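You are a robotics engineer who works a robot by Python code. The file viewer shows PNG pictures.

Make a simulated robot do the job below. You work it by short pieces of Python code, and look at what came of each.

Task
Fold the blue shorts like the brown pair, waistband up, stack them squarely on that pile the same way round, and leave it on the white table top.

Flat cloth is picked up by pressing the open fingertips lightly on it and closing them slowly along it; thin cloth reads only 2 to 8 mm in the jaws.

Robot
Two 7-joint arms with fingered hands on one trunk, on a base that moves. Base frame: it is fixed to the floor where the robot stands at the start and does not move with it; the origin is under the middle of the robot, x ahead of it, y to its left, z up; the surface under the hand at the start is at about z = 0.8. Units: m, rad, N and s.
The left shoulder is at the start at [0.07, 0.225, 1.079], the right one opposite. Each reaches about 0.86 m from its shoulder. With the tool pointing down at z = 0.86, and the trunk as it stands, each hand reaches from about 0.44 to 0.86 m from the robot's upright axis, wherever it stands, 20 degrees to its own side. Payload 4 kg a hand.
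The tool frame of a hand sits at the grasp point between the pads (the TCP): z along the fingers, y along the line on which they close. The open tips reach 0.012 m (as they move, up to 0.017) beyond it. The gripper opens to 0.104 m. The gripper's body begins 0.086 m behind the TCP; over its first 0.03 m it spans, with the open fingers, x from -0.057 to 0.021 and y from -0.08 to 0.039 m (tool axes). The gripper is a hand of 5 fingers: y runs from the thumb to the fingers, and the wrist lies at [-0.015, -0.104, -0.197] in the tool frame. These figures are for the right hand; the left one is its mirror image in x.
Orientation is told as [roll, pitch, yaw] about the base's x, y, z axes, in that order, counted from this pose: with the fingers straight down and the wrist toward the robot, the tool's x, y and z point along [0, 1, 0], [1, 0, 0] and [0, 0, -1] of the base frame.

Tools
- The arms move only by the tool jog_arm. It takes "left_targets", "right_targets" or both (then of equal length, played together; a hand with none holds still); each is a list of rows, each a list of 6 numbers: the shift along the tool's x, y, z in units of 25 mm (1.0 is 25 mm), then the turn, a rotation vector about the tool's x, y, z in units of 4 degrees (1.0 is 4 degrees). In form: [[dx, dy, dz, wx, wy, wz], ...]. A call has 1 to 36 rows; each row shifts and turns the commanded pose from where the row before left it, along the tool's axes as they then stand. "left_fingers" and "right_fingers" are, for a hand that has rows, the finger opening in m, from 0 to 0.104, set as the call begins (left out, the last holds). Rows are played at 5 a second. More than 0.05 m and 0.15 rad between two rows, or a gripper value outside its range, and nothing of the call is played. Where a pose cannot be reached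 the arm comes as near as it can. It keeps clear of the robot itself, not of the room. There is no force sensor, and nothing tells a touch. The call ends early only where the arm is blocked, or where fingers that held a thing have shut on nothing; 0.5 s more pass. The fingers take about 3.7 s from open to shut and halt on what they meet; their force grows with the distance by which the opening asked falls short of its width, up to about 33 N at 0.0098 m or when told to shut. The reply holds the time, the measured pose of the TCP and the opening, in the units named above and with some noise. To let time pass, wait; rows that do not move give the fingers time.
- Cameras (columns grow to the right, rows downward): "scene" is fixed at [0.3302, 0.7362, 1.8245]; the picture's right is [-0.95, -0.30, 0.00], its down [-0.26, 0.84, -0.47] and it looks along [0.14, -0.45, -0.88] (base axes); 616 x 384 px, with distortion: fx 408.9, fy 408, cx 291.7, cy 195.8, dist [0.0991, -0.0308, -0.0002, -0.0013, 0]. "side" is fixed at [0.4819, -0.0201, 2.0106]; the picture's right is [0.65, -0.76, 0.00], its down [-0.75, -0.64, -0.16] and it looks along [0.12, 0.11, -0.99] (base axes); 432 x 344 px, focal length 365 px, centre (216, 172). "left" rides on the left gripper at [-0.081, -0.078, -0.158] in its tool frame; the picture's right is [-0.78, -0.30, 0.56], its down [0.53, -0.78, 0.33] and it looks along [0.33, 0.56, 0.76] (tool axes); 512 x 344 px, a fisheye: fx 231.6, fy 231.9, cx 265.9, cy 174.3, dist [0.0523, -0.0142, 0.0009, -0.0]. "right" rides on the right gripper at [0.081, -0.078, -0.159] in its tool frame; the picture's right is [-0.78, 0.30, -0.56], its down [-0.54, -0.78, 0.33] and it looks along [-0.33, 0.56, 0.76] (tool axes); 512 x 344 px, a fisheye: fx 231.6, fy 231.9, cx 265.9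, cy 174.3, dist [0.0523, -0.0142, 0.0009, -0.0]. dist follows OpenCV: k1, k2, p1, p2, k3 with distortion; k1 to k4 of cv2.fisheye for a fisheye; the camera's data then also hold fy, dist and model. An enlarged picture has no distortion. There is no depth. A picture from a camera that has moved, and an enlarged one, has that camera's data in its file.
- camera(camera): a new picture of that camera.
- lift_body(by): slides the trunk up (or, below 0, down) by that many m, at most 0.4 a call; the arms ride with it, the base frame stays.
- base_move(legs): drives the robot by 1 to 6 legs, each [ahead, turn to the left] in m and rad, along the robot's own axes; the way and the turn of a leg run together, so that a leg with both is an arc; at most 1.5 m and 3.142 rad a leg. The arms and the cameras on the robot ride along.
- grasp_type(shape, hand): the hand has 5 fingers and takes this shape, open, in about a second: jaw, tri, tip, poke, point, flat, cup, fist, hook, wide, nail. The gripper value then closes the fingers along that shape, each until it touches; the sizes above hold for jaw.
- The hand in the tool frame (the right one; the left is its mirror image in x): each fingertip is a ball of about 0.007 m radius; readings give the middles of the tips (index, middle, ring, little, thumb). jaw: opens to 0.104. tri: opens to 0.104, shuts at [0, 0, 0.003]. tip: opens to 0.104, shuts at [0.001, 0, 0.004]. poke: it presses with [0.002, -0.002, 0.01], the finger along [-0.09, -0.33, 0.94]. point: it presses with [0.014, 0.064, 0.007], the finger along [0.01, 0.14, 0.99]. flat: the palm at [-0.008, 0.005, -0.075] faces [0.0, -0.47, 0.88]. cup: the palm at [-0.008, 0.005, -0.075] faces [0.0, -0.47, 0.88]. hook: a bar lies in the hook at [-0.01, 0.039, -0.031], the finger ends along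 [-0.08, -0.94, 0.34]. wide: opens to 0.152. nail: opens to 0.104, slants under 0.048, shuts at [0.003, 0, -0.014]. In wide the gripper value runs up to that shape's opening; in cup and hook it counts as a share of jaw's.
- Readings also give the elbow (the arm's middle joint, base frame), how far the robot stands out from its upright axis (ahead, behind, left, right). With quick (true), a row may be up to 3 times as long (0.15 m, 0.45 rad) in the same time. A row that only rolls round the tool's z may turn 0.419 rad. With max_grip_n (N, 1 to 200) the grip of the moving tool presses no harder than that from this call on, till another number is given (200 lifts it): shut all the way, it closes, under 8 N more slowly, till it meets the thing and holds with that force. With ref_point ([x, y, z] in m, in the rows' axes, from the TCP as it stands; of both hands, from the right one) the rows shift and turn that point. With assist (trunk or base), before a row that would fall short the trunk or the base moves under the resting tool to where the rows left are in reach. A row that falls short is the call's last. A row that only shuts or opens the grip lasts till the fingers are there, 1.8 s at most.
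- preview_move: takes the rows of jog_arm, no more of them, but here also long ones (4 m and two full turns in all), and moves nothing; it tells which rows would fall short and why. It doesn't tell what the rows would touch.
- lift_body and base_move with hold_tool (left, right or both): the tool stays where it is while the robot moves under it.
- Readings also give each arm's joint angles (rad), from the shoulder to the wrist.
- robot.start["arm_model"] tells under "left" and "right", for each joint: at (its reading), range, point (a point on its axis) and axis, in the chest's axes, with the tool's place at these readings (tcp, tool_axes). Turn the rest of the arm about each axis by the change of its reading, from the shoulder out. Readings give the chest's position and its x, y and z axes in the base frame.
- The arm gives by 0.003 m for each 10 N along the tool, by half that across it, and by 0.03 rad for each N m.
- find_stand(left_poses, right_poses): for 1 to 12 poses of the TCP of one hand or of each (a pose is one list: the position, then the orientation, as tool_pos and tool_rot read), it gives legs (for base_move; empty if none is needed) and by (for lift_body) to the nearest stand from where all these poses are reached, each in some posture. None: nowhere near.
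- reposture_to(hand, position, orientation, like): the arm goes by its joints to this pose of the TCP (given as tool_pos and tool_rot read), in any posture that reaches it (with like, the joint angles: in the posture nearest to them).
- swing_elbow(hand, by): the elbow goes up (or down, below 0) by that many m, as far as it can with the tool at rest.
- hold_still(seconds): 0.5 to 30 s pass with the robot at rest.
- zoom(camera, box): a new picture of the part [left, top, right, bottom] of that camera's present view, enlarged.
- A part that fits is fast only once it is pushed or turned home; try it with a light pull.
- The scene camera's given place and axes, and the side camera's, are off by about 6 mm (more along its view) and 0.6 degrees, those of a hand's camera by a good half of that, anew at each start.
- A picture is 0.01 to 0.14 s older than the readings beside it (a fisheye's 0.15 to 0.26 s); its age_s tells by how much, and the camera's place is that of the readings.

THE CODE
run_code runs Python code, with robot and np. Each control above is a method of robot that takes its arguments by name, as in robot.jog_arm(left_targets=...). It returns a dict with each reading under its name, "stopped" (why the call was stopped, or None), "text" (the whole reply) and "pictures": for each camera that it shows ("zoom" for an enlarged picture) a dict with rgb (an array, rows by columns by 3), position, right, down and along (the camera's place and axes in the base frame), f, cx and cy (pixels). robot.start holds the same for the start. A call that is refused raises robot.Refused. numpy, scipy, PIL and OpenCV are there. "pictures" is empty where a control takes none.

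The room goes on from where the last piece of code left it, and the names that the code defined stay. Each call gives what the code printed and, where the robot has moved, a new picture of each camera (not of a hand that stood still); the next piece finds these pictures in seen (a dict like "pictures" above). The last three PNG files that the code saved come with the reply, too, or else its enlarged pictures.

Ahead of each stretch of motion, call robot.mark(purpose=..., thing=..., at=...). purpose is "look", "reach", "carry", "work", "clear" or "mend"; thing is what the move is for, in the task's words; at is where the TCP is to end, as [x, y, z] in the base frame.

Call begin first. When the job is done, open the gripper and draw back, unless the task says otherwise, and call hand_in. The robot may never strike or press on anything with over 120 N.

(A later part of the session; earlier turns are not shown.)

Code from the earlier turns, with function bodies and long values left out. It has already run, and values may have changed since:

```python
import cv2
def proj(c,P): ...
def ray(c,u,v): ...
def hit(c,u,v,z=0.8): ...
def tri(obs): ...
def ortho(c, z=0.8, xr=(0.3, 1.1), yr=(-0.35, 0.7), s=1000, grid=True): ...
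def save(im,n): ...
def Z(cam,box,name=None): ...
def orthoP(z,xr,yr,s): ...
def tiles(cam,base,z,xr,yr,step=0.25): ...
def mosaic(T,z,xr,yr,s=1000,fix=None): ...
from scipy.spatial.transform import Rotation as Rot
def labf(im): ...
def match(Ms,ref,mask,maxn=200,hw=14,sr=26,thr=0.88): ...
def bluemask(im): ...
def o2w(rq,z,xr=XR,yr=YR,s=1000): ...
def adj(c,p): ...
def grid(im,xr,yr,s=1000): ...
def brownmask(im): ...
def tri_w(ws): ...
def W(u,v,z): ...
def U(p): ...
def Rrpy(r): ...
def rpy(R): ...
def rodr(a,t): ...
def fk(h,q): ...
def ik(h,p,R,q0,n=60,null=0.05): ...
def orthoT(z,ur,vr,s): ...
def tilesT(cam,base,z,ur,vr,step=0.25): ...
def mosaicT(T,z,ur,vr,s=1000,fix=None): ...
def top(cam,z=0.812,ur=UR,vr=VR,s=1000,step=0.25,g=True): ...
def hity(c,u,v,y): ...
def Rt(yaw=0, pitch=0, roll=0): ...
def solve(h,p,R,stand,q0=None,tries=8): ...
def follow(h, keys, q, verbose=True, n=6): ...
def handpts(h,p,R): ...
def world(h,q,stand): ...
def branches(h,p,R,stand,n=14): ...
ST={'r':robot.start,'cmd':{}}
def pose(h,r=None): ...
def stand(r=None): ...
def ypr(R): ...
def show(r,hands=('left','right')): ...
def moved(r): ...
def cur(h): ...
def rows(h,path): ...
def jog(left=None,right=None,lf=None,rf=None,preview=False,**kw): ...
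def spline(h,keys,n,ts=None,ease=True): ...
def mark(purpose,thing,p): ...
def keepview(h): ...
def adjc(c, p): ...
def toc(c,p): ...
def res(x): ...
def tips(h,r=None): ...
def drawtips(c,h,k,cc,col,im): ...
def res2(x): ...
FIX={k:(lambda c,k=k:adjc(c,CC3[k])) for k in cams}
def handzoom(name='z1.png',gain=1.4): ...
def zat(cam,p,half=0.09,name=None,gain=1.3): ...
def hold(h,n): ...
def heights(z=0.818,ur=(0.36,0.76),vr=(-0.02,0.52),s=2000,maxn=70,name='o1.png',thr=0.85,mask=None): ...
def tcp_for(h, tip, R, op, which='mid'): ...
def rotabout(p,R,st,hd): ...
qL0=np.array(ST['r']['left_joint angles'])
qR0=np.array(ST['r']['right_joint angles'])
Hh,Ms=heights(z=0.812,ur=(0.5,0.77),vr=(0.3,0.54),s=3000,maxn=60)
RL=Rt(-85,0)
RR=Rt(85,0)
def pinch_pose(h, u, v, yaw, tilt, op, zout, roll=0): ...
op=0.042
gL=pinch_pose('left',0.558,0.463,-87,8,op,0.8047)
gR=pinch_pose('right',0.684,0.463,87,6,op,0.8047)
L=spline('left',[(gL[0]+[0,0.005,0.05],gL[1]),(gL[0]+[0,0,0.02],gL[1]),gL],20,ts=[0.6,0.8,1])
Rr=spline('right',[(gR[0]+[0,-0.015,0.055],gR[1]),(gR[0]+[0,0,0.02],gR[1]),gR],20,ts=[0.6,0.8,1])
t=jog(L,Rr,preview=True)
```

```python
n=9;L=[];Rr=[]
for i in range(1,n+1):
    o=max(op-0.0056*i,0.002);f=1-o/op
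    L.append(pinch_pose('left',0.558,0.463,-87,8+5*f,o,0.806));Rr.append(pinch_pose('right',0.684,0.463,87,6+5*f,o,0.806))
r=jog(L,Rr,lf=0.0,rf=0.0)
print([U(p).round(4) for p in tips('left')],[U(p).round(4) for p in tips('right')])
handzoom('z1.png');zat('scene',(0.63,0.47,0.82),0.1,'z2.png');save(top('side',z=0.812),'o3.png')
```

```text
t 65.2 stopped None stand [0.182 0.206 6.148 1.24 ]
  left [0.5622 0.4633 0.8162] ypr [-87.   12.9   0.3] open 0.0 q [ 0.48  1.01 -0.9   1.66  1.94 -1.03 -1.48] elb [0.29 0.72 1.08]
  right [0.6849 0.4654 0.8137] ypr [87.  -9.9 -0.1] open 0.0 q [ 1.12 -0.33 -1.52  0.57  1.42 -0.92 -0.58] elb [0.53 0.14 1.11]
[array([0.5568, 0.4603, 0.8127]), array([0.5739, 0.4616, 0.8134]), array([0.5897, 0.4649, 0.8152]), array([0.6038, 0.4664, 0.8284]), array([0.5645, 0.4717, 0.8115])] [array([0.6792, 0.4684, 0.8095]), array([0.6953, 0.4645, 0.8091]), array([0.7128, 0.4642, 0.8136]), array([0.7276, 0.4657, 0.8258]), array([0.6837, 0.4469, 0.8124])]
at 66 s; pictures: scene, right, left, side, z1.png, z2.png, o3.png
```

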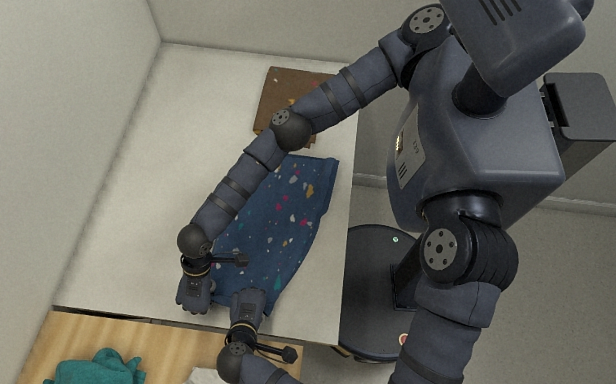

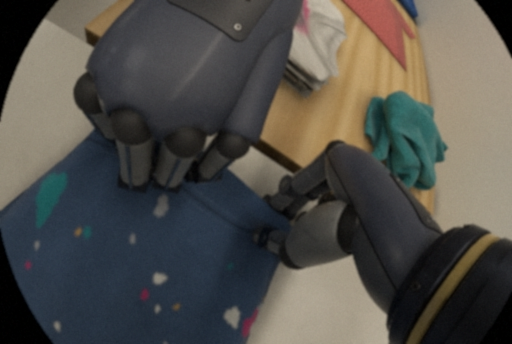

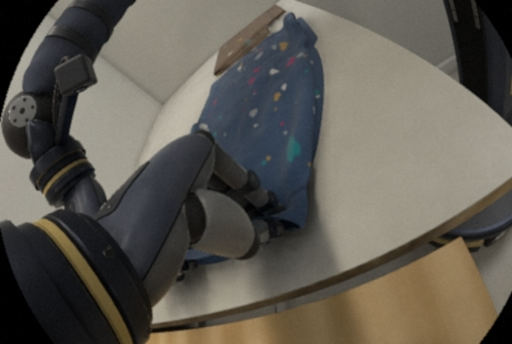

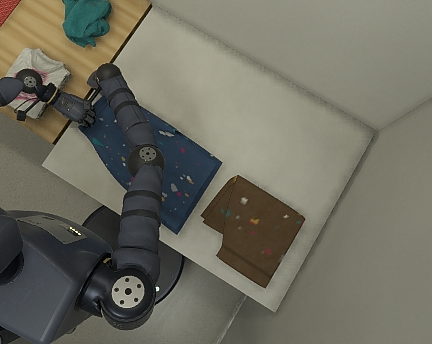

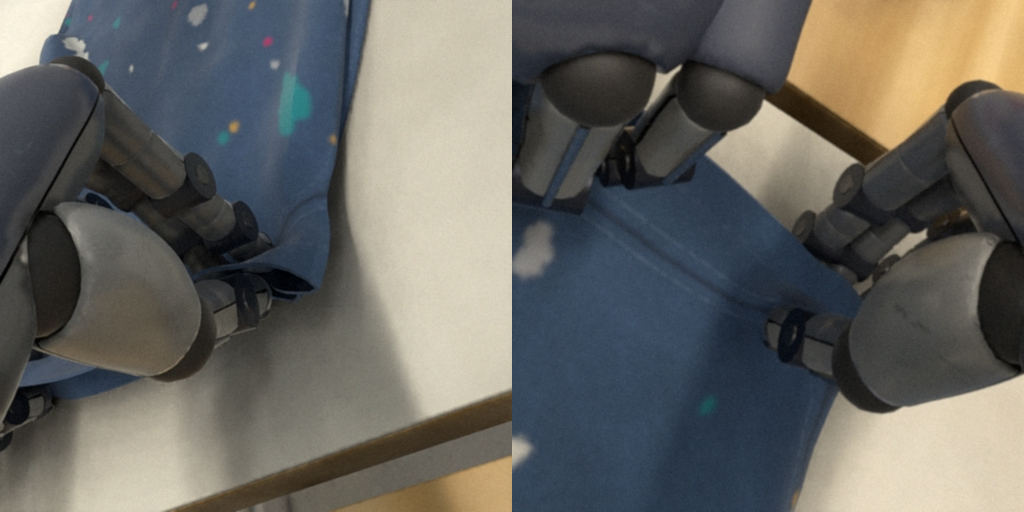

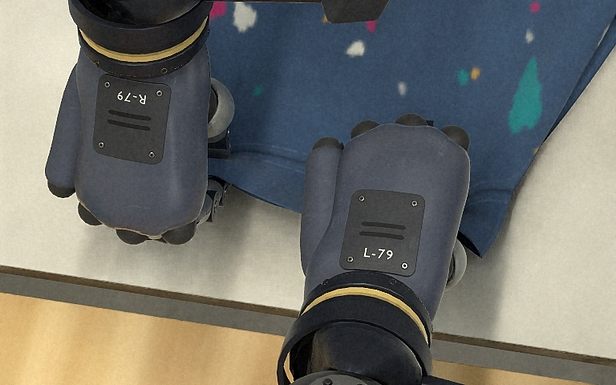

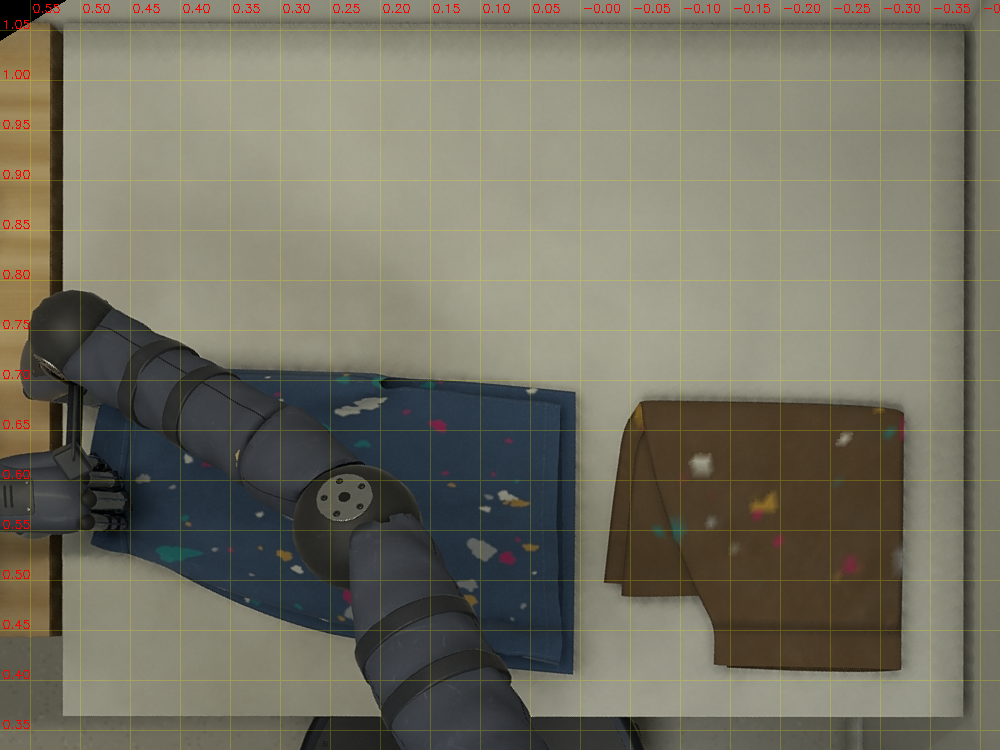

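```python
mark('work','blue shorts waistband',(0.68,0.02,0.84))
L=spline('left',[((0.56,0.455,0.835),Rt(-87,9)),((0.56,0.425,0.875),Rt(-87,4))],7);Rr=spline('right',[((0.684,0.452,0.835),Rt(87,-7)),((0.684,0.418,0.875),Rt(87,-2))],7)
r=jog(L,Rr)
print(r['left_fingertips'],r['right_fingertips'])
a=Z('left',[220,170,340,290])['rgb'];b=Z('right',[210,170,330,290])['rgb'];save(np.clip(np.hstack([a,b])*1.6,0,255).astype(np.uint8),'z1.png')
zat('scene',(0.63,0.43,0.84),0.11,'z2.png')
```

```text
t 67.6 stopped None stand [0.182 0.206 6.148 1.24 ]
  left [0.5627 0.425  0.8741] ypr [-87.2   4.1  -0. ] open 0.0 q [ 0.66  1.01 -0.99  1.9   1.69 -1.06 -1.04] elb [0.32 0.72 1.1 ]
  right [0.6855 0.4174 0.8728] ypr [87.  -1.4  0.1] open 0.0 q [ 1.18  0.03 -1.51  1.14  1.41 -0.87 -0.37] elb [0.58 0.03 1.12]
[[-0.0071, 0.0024, 0.0039], [0.0108, 0.0017, 0.0038], [0.0275, -0.0004, 0.0011], [0.0417, 0.0018, -0.0119], [0.0004, -0.0091, 0.0028]] [[0.0061, 0.0052, 0.0055], [-0.0106, 0.0007, 0.0047], [-0.0279, 0.0002, 0.0001], [-0.0426, 0.0004, -0.0123], [0.0017, -0.0092, 0.0017]]
at 68 s; pictures: scene, right, left, side, z1.png, z2.png
```

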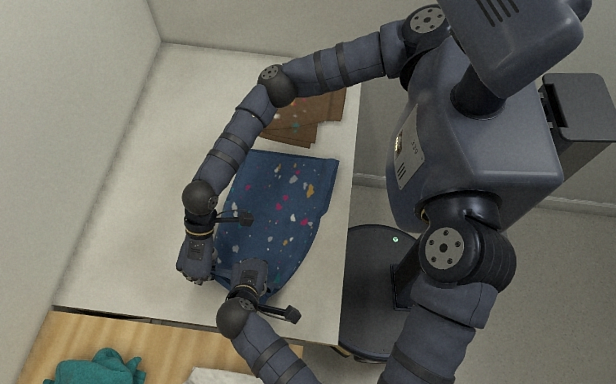

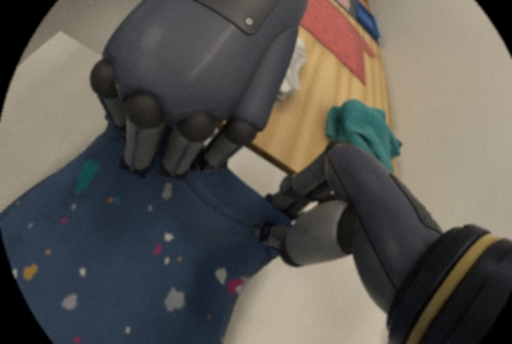

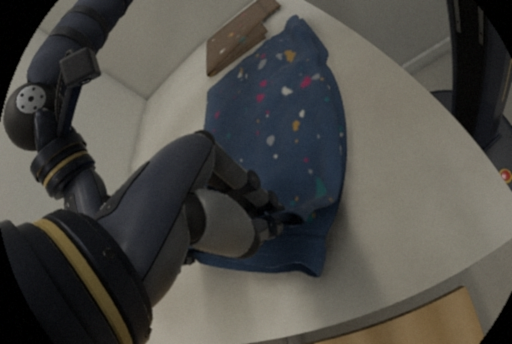

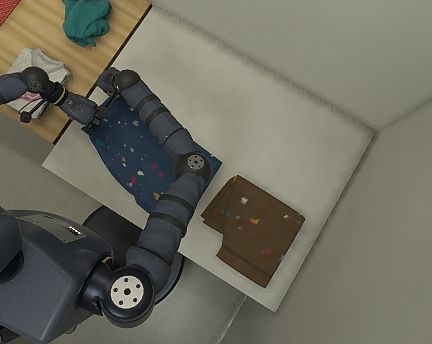

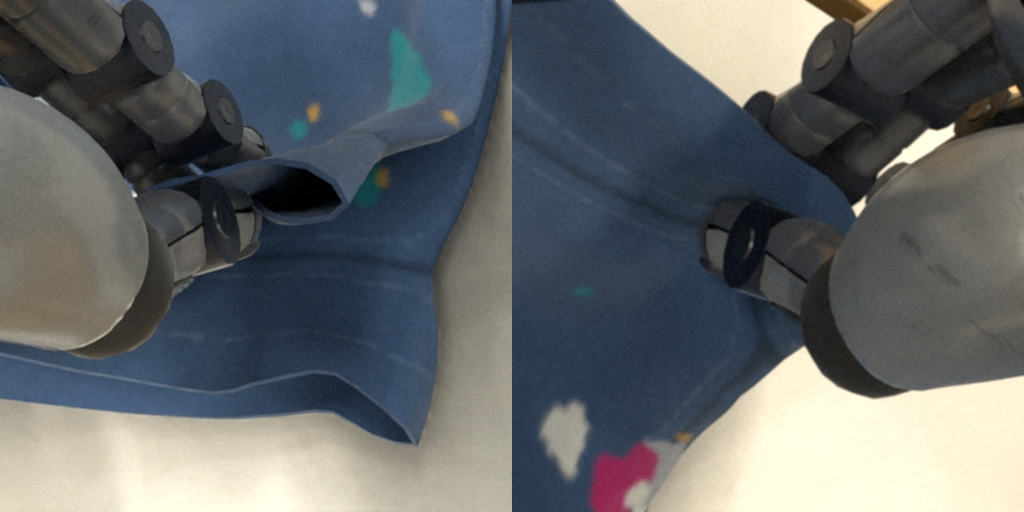

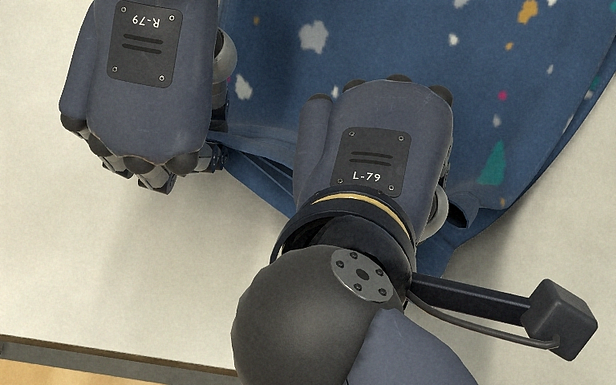

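```python
cL=FIX['left'](Z('left',[170,170,350,300]));save(np.clip(cv2.resize(cL['rgb'],None,fx=2,fy=2,interpolation=cv2.INTER_CUBIC)*1.6,0,255).astype(np.uint8),'z1.png')
cS=zat('scene',(0.62,0.44,0.84),0.075);save(np.clip(cv2.resize(cS['rgb'],None,fx=2,fy=2,interpolation=cv2.INTER_CUBIC)*1.5,0,255).astype(np.uint8),'z2.png')
cD=zat('side',(0.6,0.44,0.84),0.1);save(np.clip(cv2.resize(cD['rgb'],None,fx=2,fy=2,interpolation=cv2.INTER_CUBIC)*1.7,0,255).astype(np.uint8),'z3.png')
```

```text
at 68 s; pictures: z1.png, z2.png, z3.png
```

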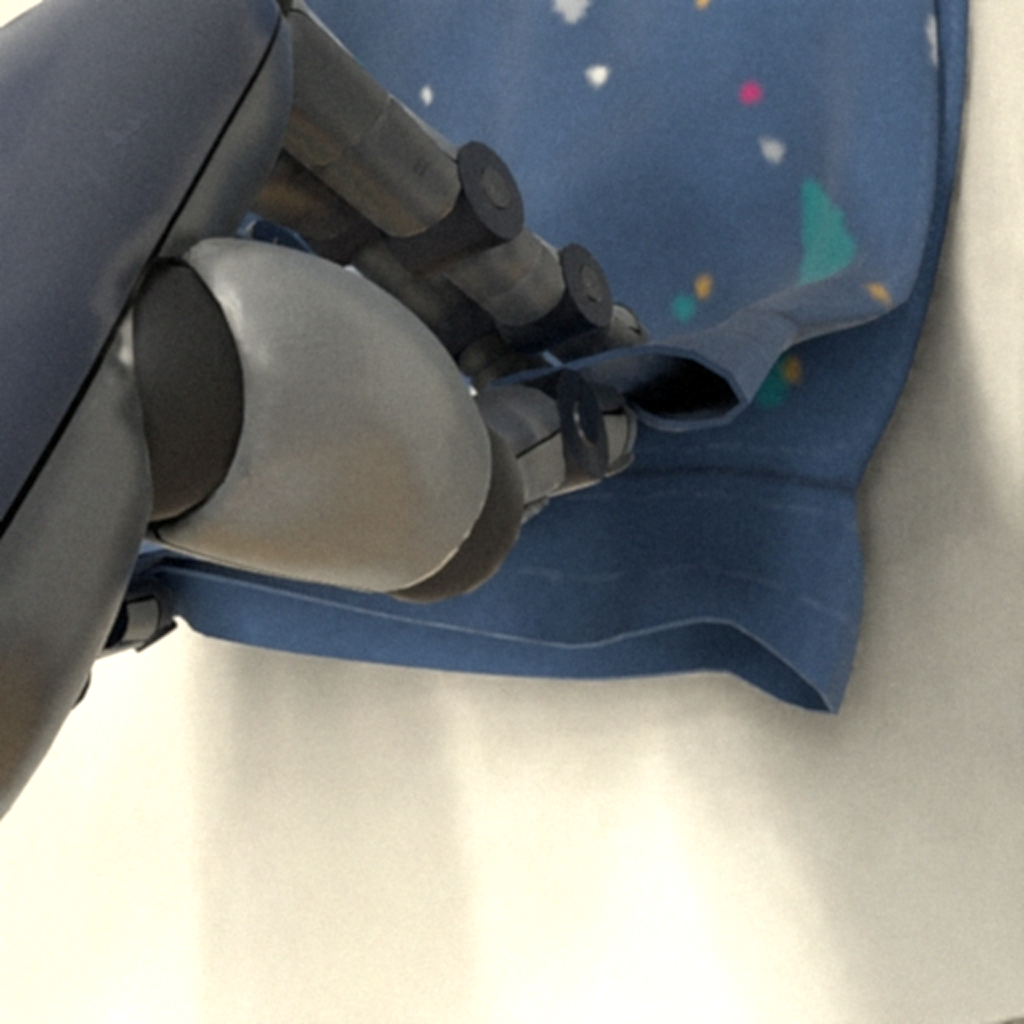

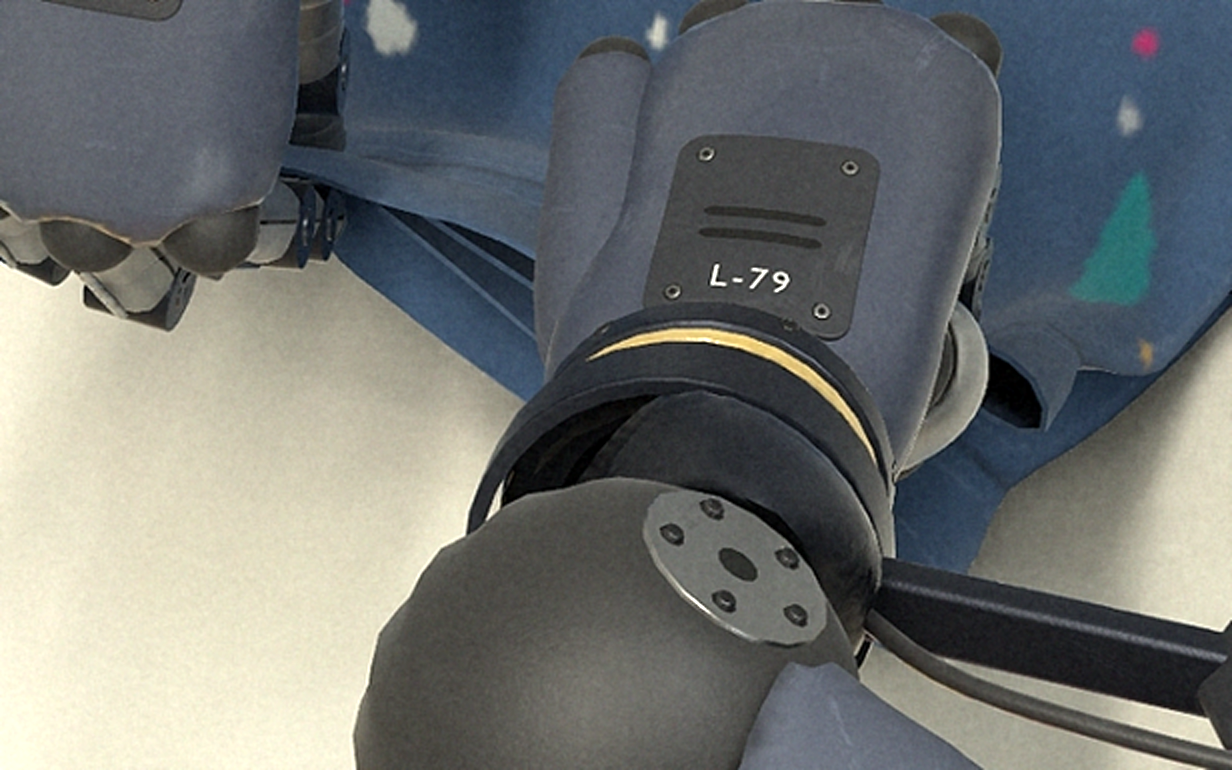

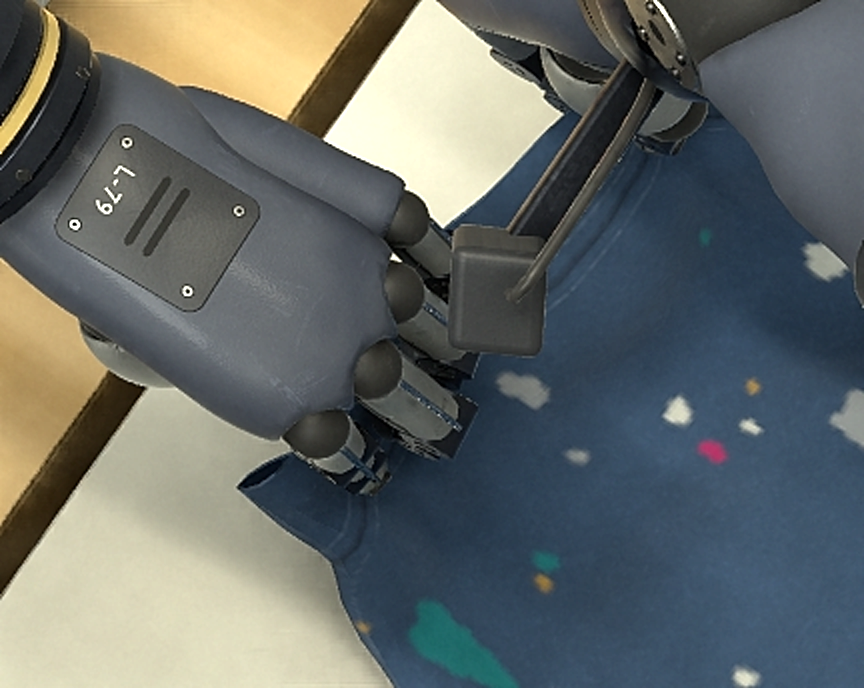

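```python
lowL=np.array([(178,618),(210,636),(300,652),(440,670),(600,679),(728,673),(780,697),(835,712)])/2
lowS=np.array([(337,260),(430,330),(528,400)])/2
def dense(P,n=40):
    return np.vstack([np.linspace(a,b,n,endpoint=False) for a,b in zip(P[:-1],P[1:])]+[P[-1:]])
for s in lowS:
    best=min((tri([(cS,*s),(cL,*l)])+(l,) for l in dense(lowL,20)),key=lambda a:a[1][0]);print(U(best[0]),round(best[1][0],4),best[2]*2)
print('seam/side point',U(tri([(cS,1005/2,485/2),(cL,857/2,488/2)])[0]),tri([(cS,1005/2,485/2),(cL,857/2,488/2)])[1])
print('upper corner',U(tri([(cS,1040/2,428/2),(cL,745/2,400/2),(cD,238/2,488/2)])[0]))
for l in lowL[3:]:
    print(l*2,[U(hit(cL,*l,z)).round(3) for z in(0.802,0.812,0.825)])
```

```text
[0.6751 0.4274 0.8559] 0.0 [203.6 632.4]
[0.6551 0.4372 0.8522] 0.0 [286.5 649.6]
[0.635  0.446  0.8444] 0.0 [391.  663.7]
seam/side point [0.5446 0.4399 0.8075] [0.0002752861937697618, 0.00027528619376979943]
upper corner [0.5335 0.4451 0.8789]
[440. 670.] [array([0.657, 0.437, 0.802]), array([0.649, 0.44 , 0.812]), array([0.639, 0.445, 0.825])]
[600. 679.] [array([0.614, 0.453, 0.802]), array([0.608, 0.455, 0.812]), array([0.601, 0.459, 0.825])]
[728. 673.] [array([0.585, 0.461, 0.802]), array([0.58 , 0.463, 0.812]), array([0.574, 0.466, 0.825])]
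[780. 697.] [array([0.576, 0.468, 0.802]), array([0.572, 0.47 , 0.812]), array([0.566, 0.473, 0.825])]
[835. 712.] [array([0.566, 0.474, 0.802]), array([0.562, 0.476, 0.812]), array([0.557, 0.478, 0.825])]
at 68 s; pictures: none, as the robot has not moved
```

```python
RLg=Rt(-80,14);op=0.058
gp=tcp_for('left',(0.588,0.489,0.8095),RLg,op,'thumb');print(gp)
mark('mend','blue shorts waistband',gp)
L=spline('left',[((0.572,0.447,0.832),Rt(-84,10))],5)
r=jog(L,None)
L=spline('left',[((0.575,0.452,0.834),Rt(-82,12)),(gp+[-0.003,0.002,0.012],RLg),(gp,RLg)],12,ts=[0.55,0.8,1],ease=False)
r=jog(L,None,lf=op)
print([U(p).round(4) for p in tips('left')])
cL=FIX['left'](Z('left',[170,150,370,320]));save(np.clip(cv2.resize(cL['rgb'],None,fx=2,fy=2,interpolation=cv2.INTER_CUBIC)*1.6,0,255).astype(np.uint8),'z1.png')
zat('scene',(0.62,0.44,0.84),0.09,'z2.png',1.5);save(np.clip(Z('right',[60,100,300,300])['rgb']*1.6,0,255).astype(np.uint8),'z3.png')
```

```text
[0.5939 0.4553 0.8211]
t 69.1 stopped None stand [0.182 0.206 6.148 1.24 ]
  left [0.5771 0.4458 0.8328] ypr [-84.3  10.3   0.4] open 0.0 q [ 0.54  1.   -0.94  1.73  1.84 -0.99 -1.3 ] elb [0.3  0.71 1.08]
t 71.8 stopped None stand [0.182 0.206 6.148 1.24 ]
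  left [0.5969 0.4553 0.821 ] ypr [-80.3  14.   -0.1] open 0.0582 q [ 0.51  0.96 -0.9   1.61  1.92 -0.98 -1.38] elb [0.31 0.71 1.07]
[array([0.5973, 0.4189, 0.8249]), array([0.6137, 0.4219, 0.8259]), array([0.6289, 0.4247, 0.8294]), array([0.6461, 0.4277, 0.8416]), array([0.5913, 0.4897, 0.8093])]
at 72 s; pictures: scene, left, side, z1.png, z2.png, z3.png
```

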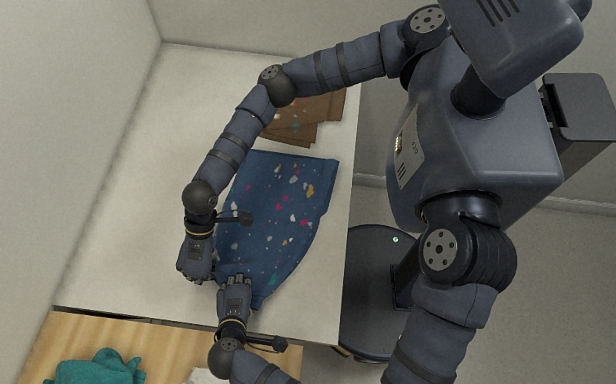

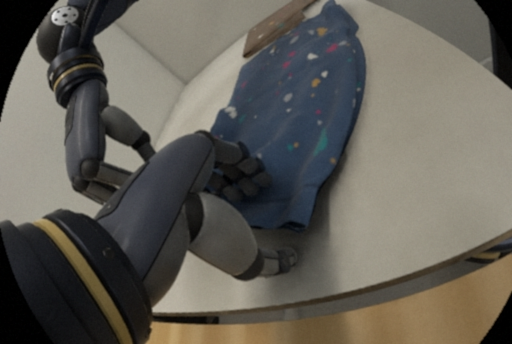

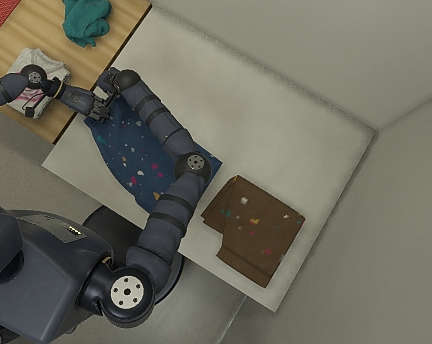

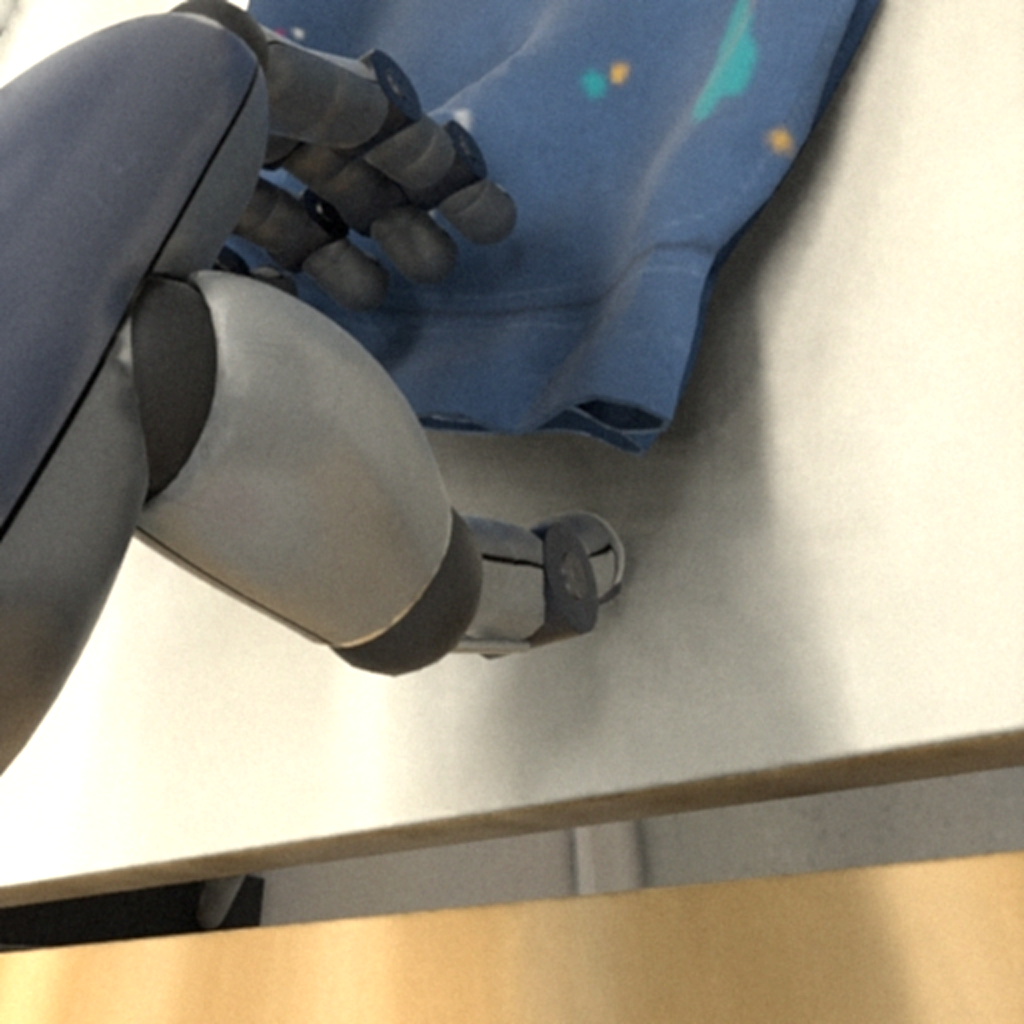

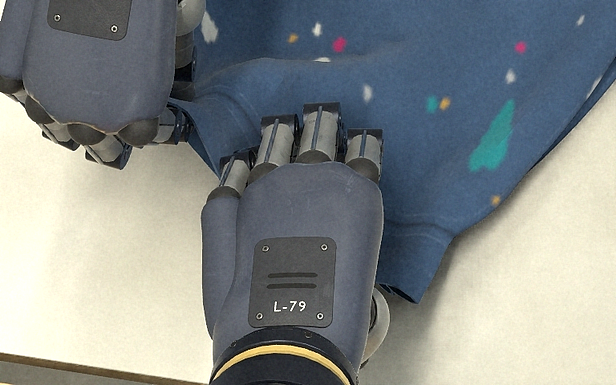

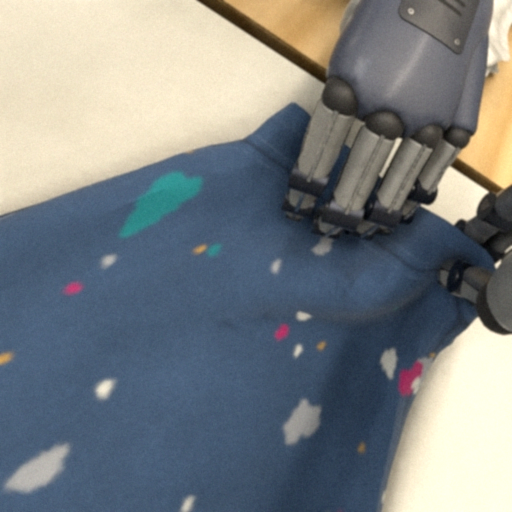

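```python
cS2=zat('scene',(0.62,0.44,0.84),0.09);cR2=FIX['right'](Z('right',[60,100,300,300]))
q,e=tri([(cS2,418,303),(cL,668/2,420/2),(cR2,293,103)]);print('upper corner',U(q),e)
q,e=tri([(cS2,455,236),(cL,715/2,255/2),(cR2,245,140)]);print('upper seam',U(q),e)
for l in [(420,427),(510,432),(570,431),(641,451)]:
    print(l,[U(hit(cL,l[0]/2,l[1]/2,z)).round(3) for z in(0.802,0.81,0.818,0.826)])
c3=FIX['left'](Z('left',[240,215,320,290]));save(np.clip(cv2.resize(c3['rgb'],None,fx=2,fy=2,interpolation=cv2.INTER_CUBIC)*1.9,0,255).astype(np.uint8),'z1.png')
```

```text
upper corner [0.5621 0.4793 0.8266] [0.0007691969982985342, 0.0001070781089144226, 0.0008741096614156247]
upper seam [0.5521 0.4451 0.8173] [0.0016107390230828422, 0.0004183632376442801, 0.0012501180166372577]
(420, 427) [array([0.636, 0.446, 0.802]), array([0.629, 0.452, 0.81 ]), array([0.622, 0.457, 0.818]), array([0.615, 0.463, 0.826])]
(510, 432) [array([0.611, 0.456, 0.802]), array([0.605, 0.461, 0.81 ]), array([0.599, 0.466, 0.818]), array([0.593, 0.471, 0.826])]
(570, 431) [array([0.596, 0.46 , 0.802]), array([0.591, 0.465, 0.81 ]), array([0.586, 0.47 , 0.818]), array([0.581, 0.475, 0.826])]
(641, 451) [array([0.58 , 0.47 , 0.802]), array([0.576, 0.474, 0.81 ]), array([0.572, 0.478, 0.818]), array([0.568, 0.483, 0.826])]
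at 72 s; pictures: z1.png
```

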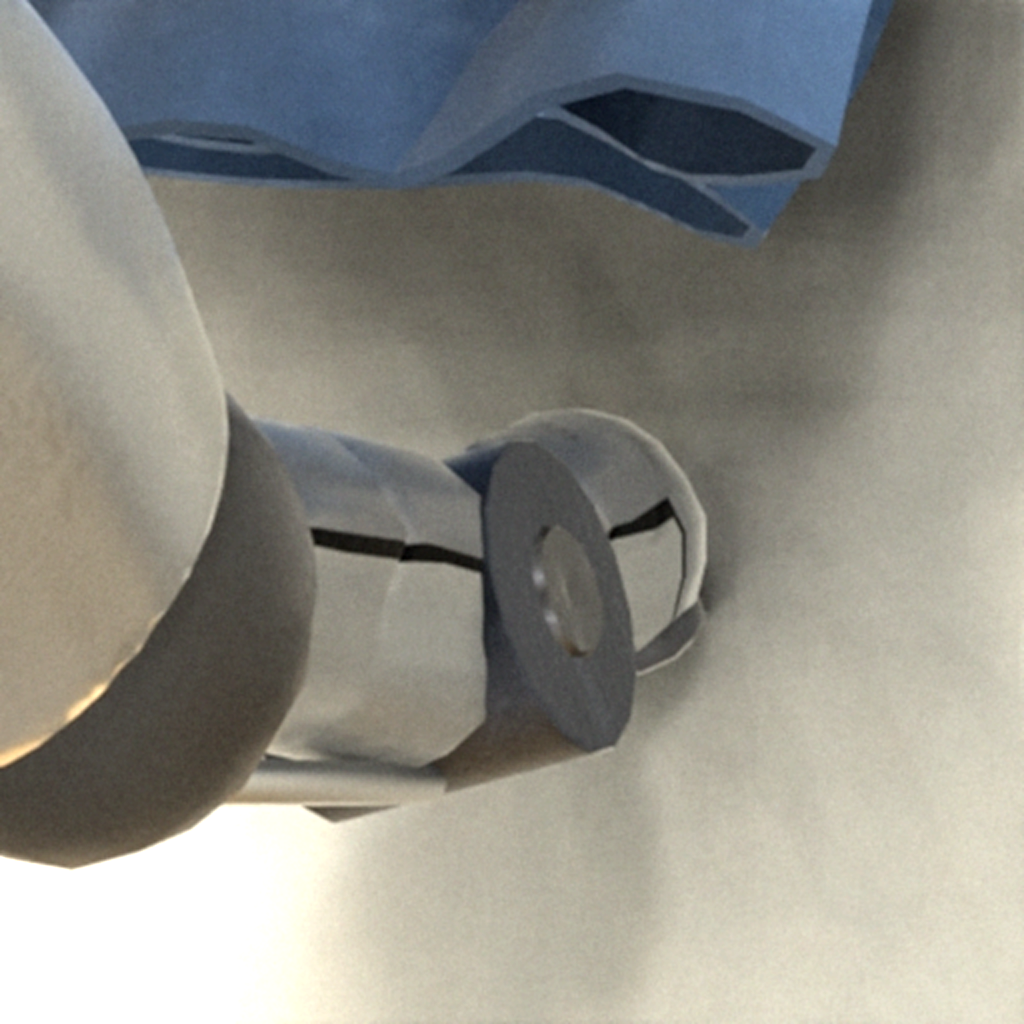

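```python
L=[];n=12
for i in range(1,n+1):
    o=max(0.058-0.0056*i,0.0);f=min(1,i/10)
    th_=np.array([0.588-0.003*f,0.489-0.037*f,0.8088+0.004*max(0,(f-0.65)/0.35)])
    Rk=Rt(-80-5*f,14+4*f);L.append((tcp_for('left',th_,Rk,o,'thumb'),Rk))
r=jog(L,None,lf=0.0)
a=Z('left',[200,160,340,300])['rgb']
L=spline('left',[((0.578,0.44,0.84),Rt(-86,12)),((0.569,0.42,0.873),Rt(-87,5))],6)
r=jog(L,None)
print(r['left_fingertips'])
b=Z('left',[200,160,340,300])['rgb'];save(np.clip(np.hstack([a,b])*1.6,0,255).astype(np.uint8),'z1.png')
zat('scene',(0.62,0.42,0.85),0.1,'z2.png',1.5)
```

```text
t 74.8 stopped None stand [0.182 0.206 6.148 1.241]
  left [0.5883 0.4451 0.8188] ypr [-85.1  18.1   0.2] open 0.0 q [ 0.5   0.93 -0.9   1.57  2.01 -1.03 -1.52] elb [0.31 0.7  1.06]
t 76.6 stopped None stand [0.182 0.206 6.148 1.241]
  left [0.5714 0.4202 0.8714] ypr [-87.1   5.   -0.2] open 0.0 q [ 0.67  0.98 -1.    1.87  1.7  -1.06 -1.06] elb [0.32 0.71 1.09]
[[-0.007, 0.0025, 0.0044], [0.0124, 0.0029, 0.005], [0.0283, -0.0006, 0.0011], [0.0421, 0.0026, -0.0112], [0.0031, -0.0089, 0.0031]]
at 77 s; pictures: scene, left, side, z1.png, z2.png
```

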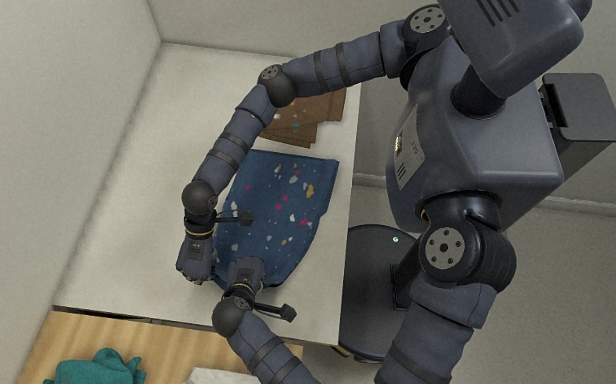

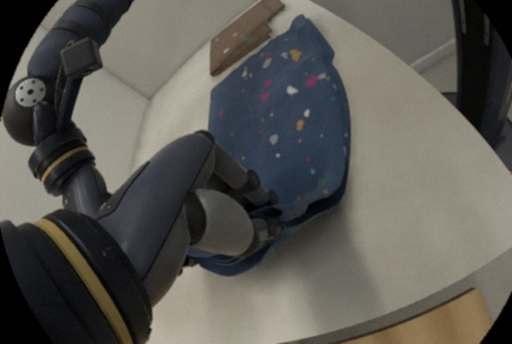

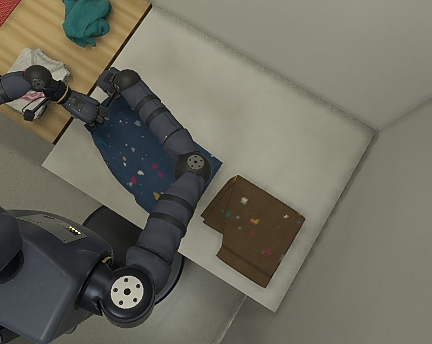

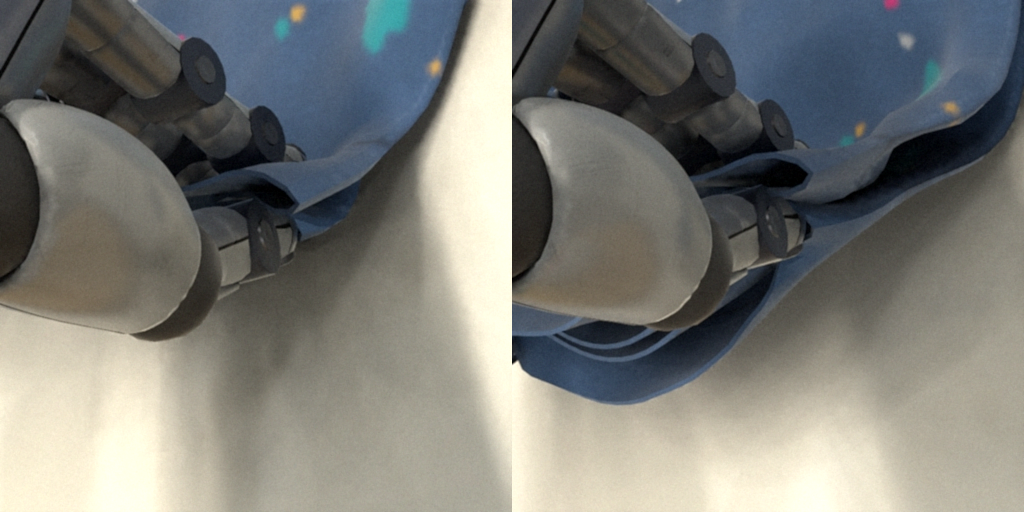

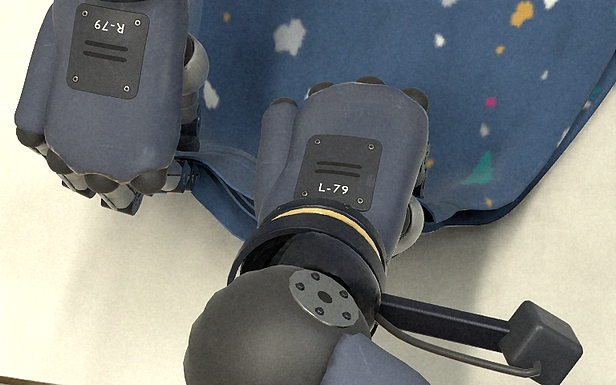

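```python
mark('work','blue shorts waistband',(0.666,0.005,0.836))
L=spline('left',[((0.55,0.375,0.915),Rt(-89,1)),((0.541,0.243,1.048),Rt(-90,-6))],14,ts=[0.28,1]);Rr=spline('right',[((0.682,0.37,0.915),Rt(87,2)),((0.676,0.24,1.042),Rt(87,10))],14,ts=[0.28,1])
t=jog(L,Rr,preview=True)
if t.startswith('every row'):
    r=jog(L,Rr)
    zat('scene',(0.58,0.22,0.9),0.25,'z1.png',1.4);handzoom('z2.png');save(top('side',z=0.812),'o3.png')
```

```text
every row is in reach
left fingertips at the last pose, as now bent (base frame): [[0.491, 0.324, 1.043], [0.511, 0.326, 1.042], [0.525, 0.331, 1.046], [0.54, 0.33, 1.059], [0.499, 0.336, 1.045]]
right fingertips at the last pose, as now bent (base frame): [[0.625, 0.349, 1.034], [0.642, 0.346, 1.033], [0.66, 0.345, 1.038], [0.675, 0.346, 1.05], [0.631, 0.335, 1.035]]
t 79.9 stopped None stand [0.182 0.206 6.148 1.24 ]
  left [0.5455 0.243  1.0469] ypr [-89.8  -6.1   0.3] open 0.0 q [ 1.17  0.48 -1.09  2.11  1.48 -1.45 -0.16] elb [0.49 0.6  1.13]
  right [0.6749 0.2374 1.0377] ypr [87.  10.4  0.5] open 0.0 q [ 1.28  0.69 -1.27  1.82  1.69 -0.96 -0.41] elb [ 0.55 -0.18  1.17]
at 80 s; pictures: scene, right, left, side, z1.png, z2.png, o3.png
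```

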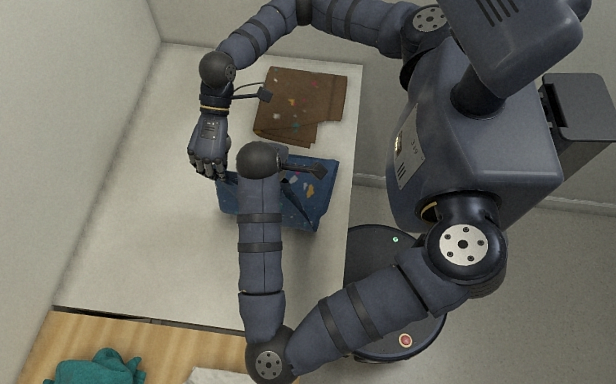

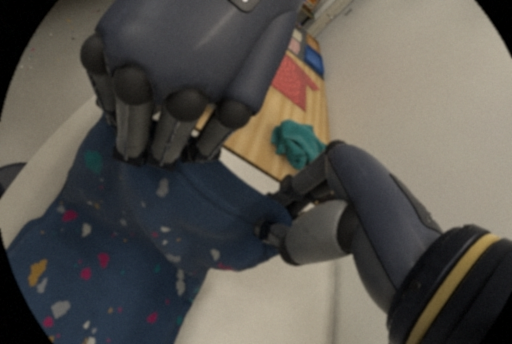

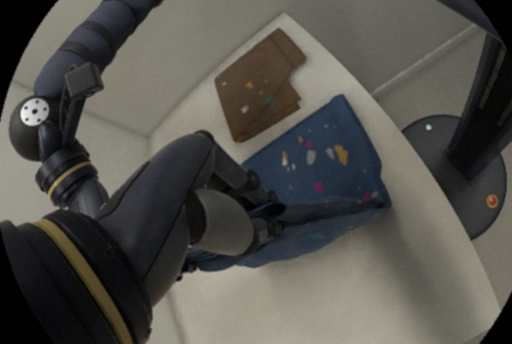

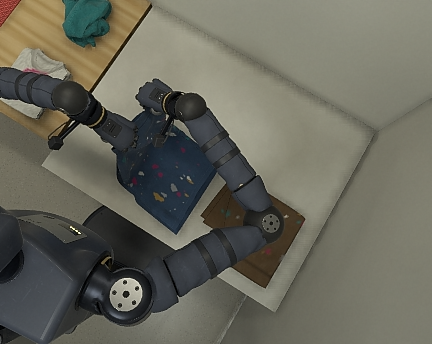

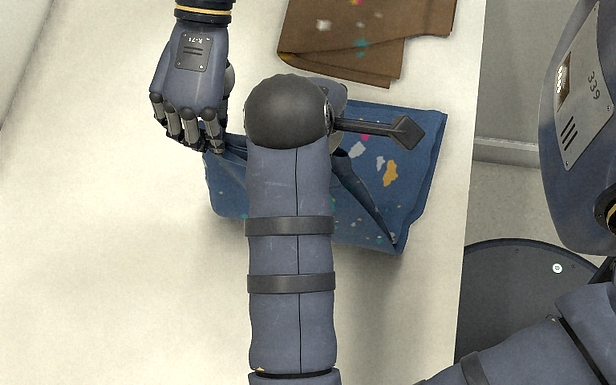

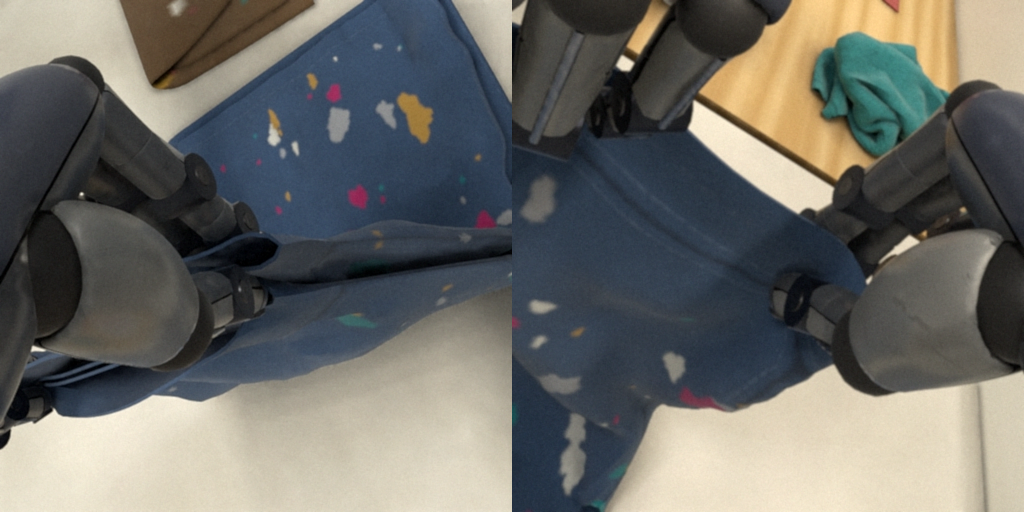

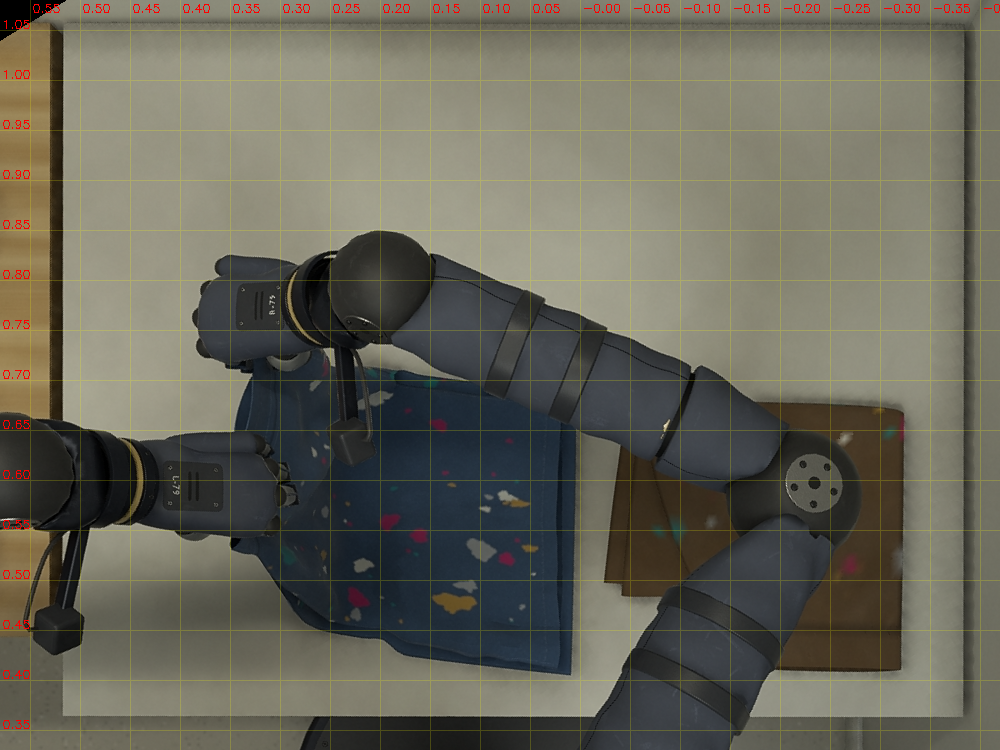

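```python
show(ST['r']); print(ST['cmd'])
ST['cmd']={}
L=spline('left',[((0.539,0.198,1.027),Rt(-90,-8)),((0.532,0.024,0.855),Rt(-91,-20))],18,ts=[0.18,1]);Rr=spline('right',[((0.673,0.198,1.019),Rt(86,13)),((0.667,0.032,0.853),Rt(84,28))],18,ts=[0.18,1])
t=jog(L,Rr,preview=True)
if t.startswith('every row'):
    r=jog(L,Rr)
    zat('scene',(0.57,0.11,0.83),0.2,'z1.png',1.4);handzoom('z2.png');save(top('side',z=0.82),'o3.png')
```

```text
t 79.9 stopped None stand [0.182 0.206 6.148 1.24 ]
  left [0.5455 0.243  1.0469] ypr [-89.8  -6.1   0.3] open 0.0 q [ 1.17  0.48 -1.09  2.11  1.48 -1.45 -0.16] elb [0.49 0.6  1.13]
  right [0.6749 0.2374 1.0377] ypr [87.  10.4  0.5] open 0.0 q [ 1.28  0.69 -1.27  1.82  1.69 -0.96 -0.41] elb [ 0.55 -0.18  1.17]
{'left': (array([0.541, 0.243, 1.048]), array([[ 1.    ,  0.    , -0.    ],
       [ 0.    , -0.9945,  0.1045],
       [ 0.    , -0.1045, -0.9945]])), 'right': (array([0.676, 0.24 , 1.042]), array([[-0.9986,  0.0515,  0.0091],
       [ 0.0523,  0.9835,  0.1734],
       [ 0.    ,  0.1736, -0.9848]]))}
every row is in reach
left fingertips at the last pose, as now bent (base frame): [[0.51, 0.106, 0.851], [0.53, 0.108, 0.849], [0.545, 0.111, 0.854], [0.56, 0.107, 0.866], [0.519, 0.117, 0.856]]
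right fingertips at the last pose, as now bent (base frame): [[0.65, 0.146, 0.851], [0.668, 0.143, 0.849], [0.685, 0.141, 0.853], [0.7, 0.137, 0.864], [0.654, 0.133, 0.847]]
t 84.3 stopped None stand [0.182 0.206 6.148 1.241]
  left [0.5322 0.025  0.8559] ypr [-91.4 -20.1   0.1] open 0.0 q [ 1.06 -0.26 -1.59  1.35  1.09 -1.28 -0.1 ] elb [0.51 0.36 1.09]
  right [0.6655 0.0335 0.8526] ypr [84.1 28.2  0.5] open 0.0 q [ 0.52  1.05 -0.94  1.52  2.39 -0.89 -1.67] elb [ 0.4  -0.28  1.09]
at 86 s; pictures: scene, right, left, side, z1.png, z2.png, o3.png
```

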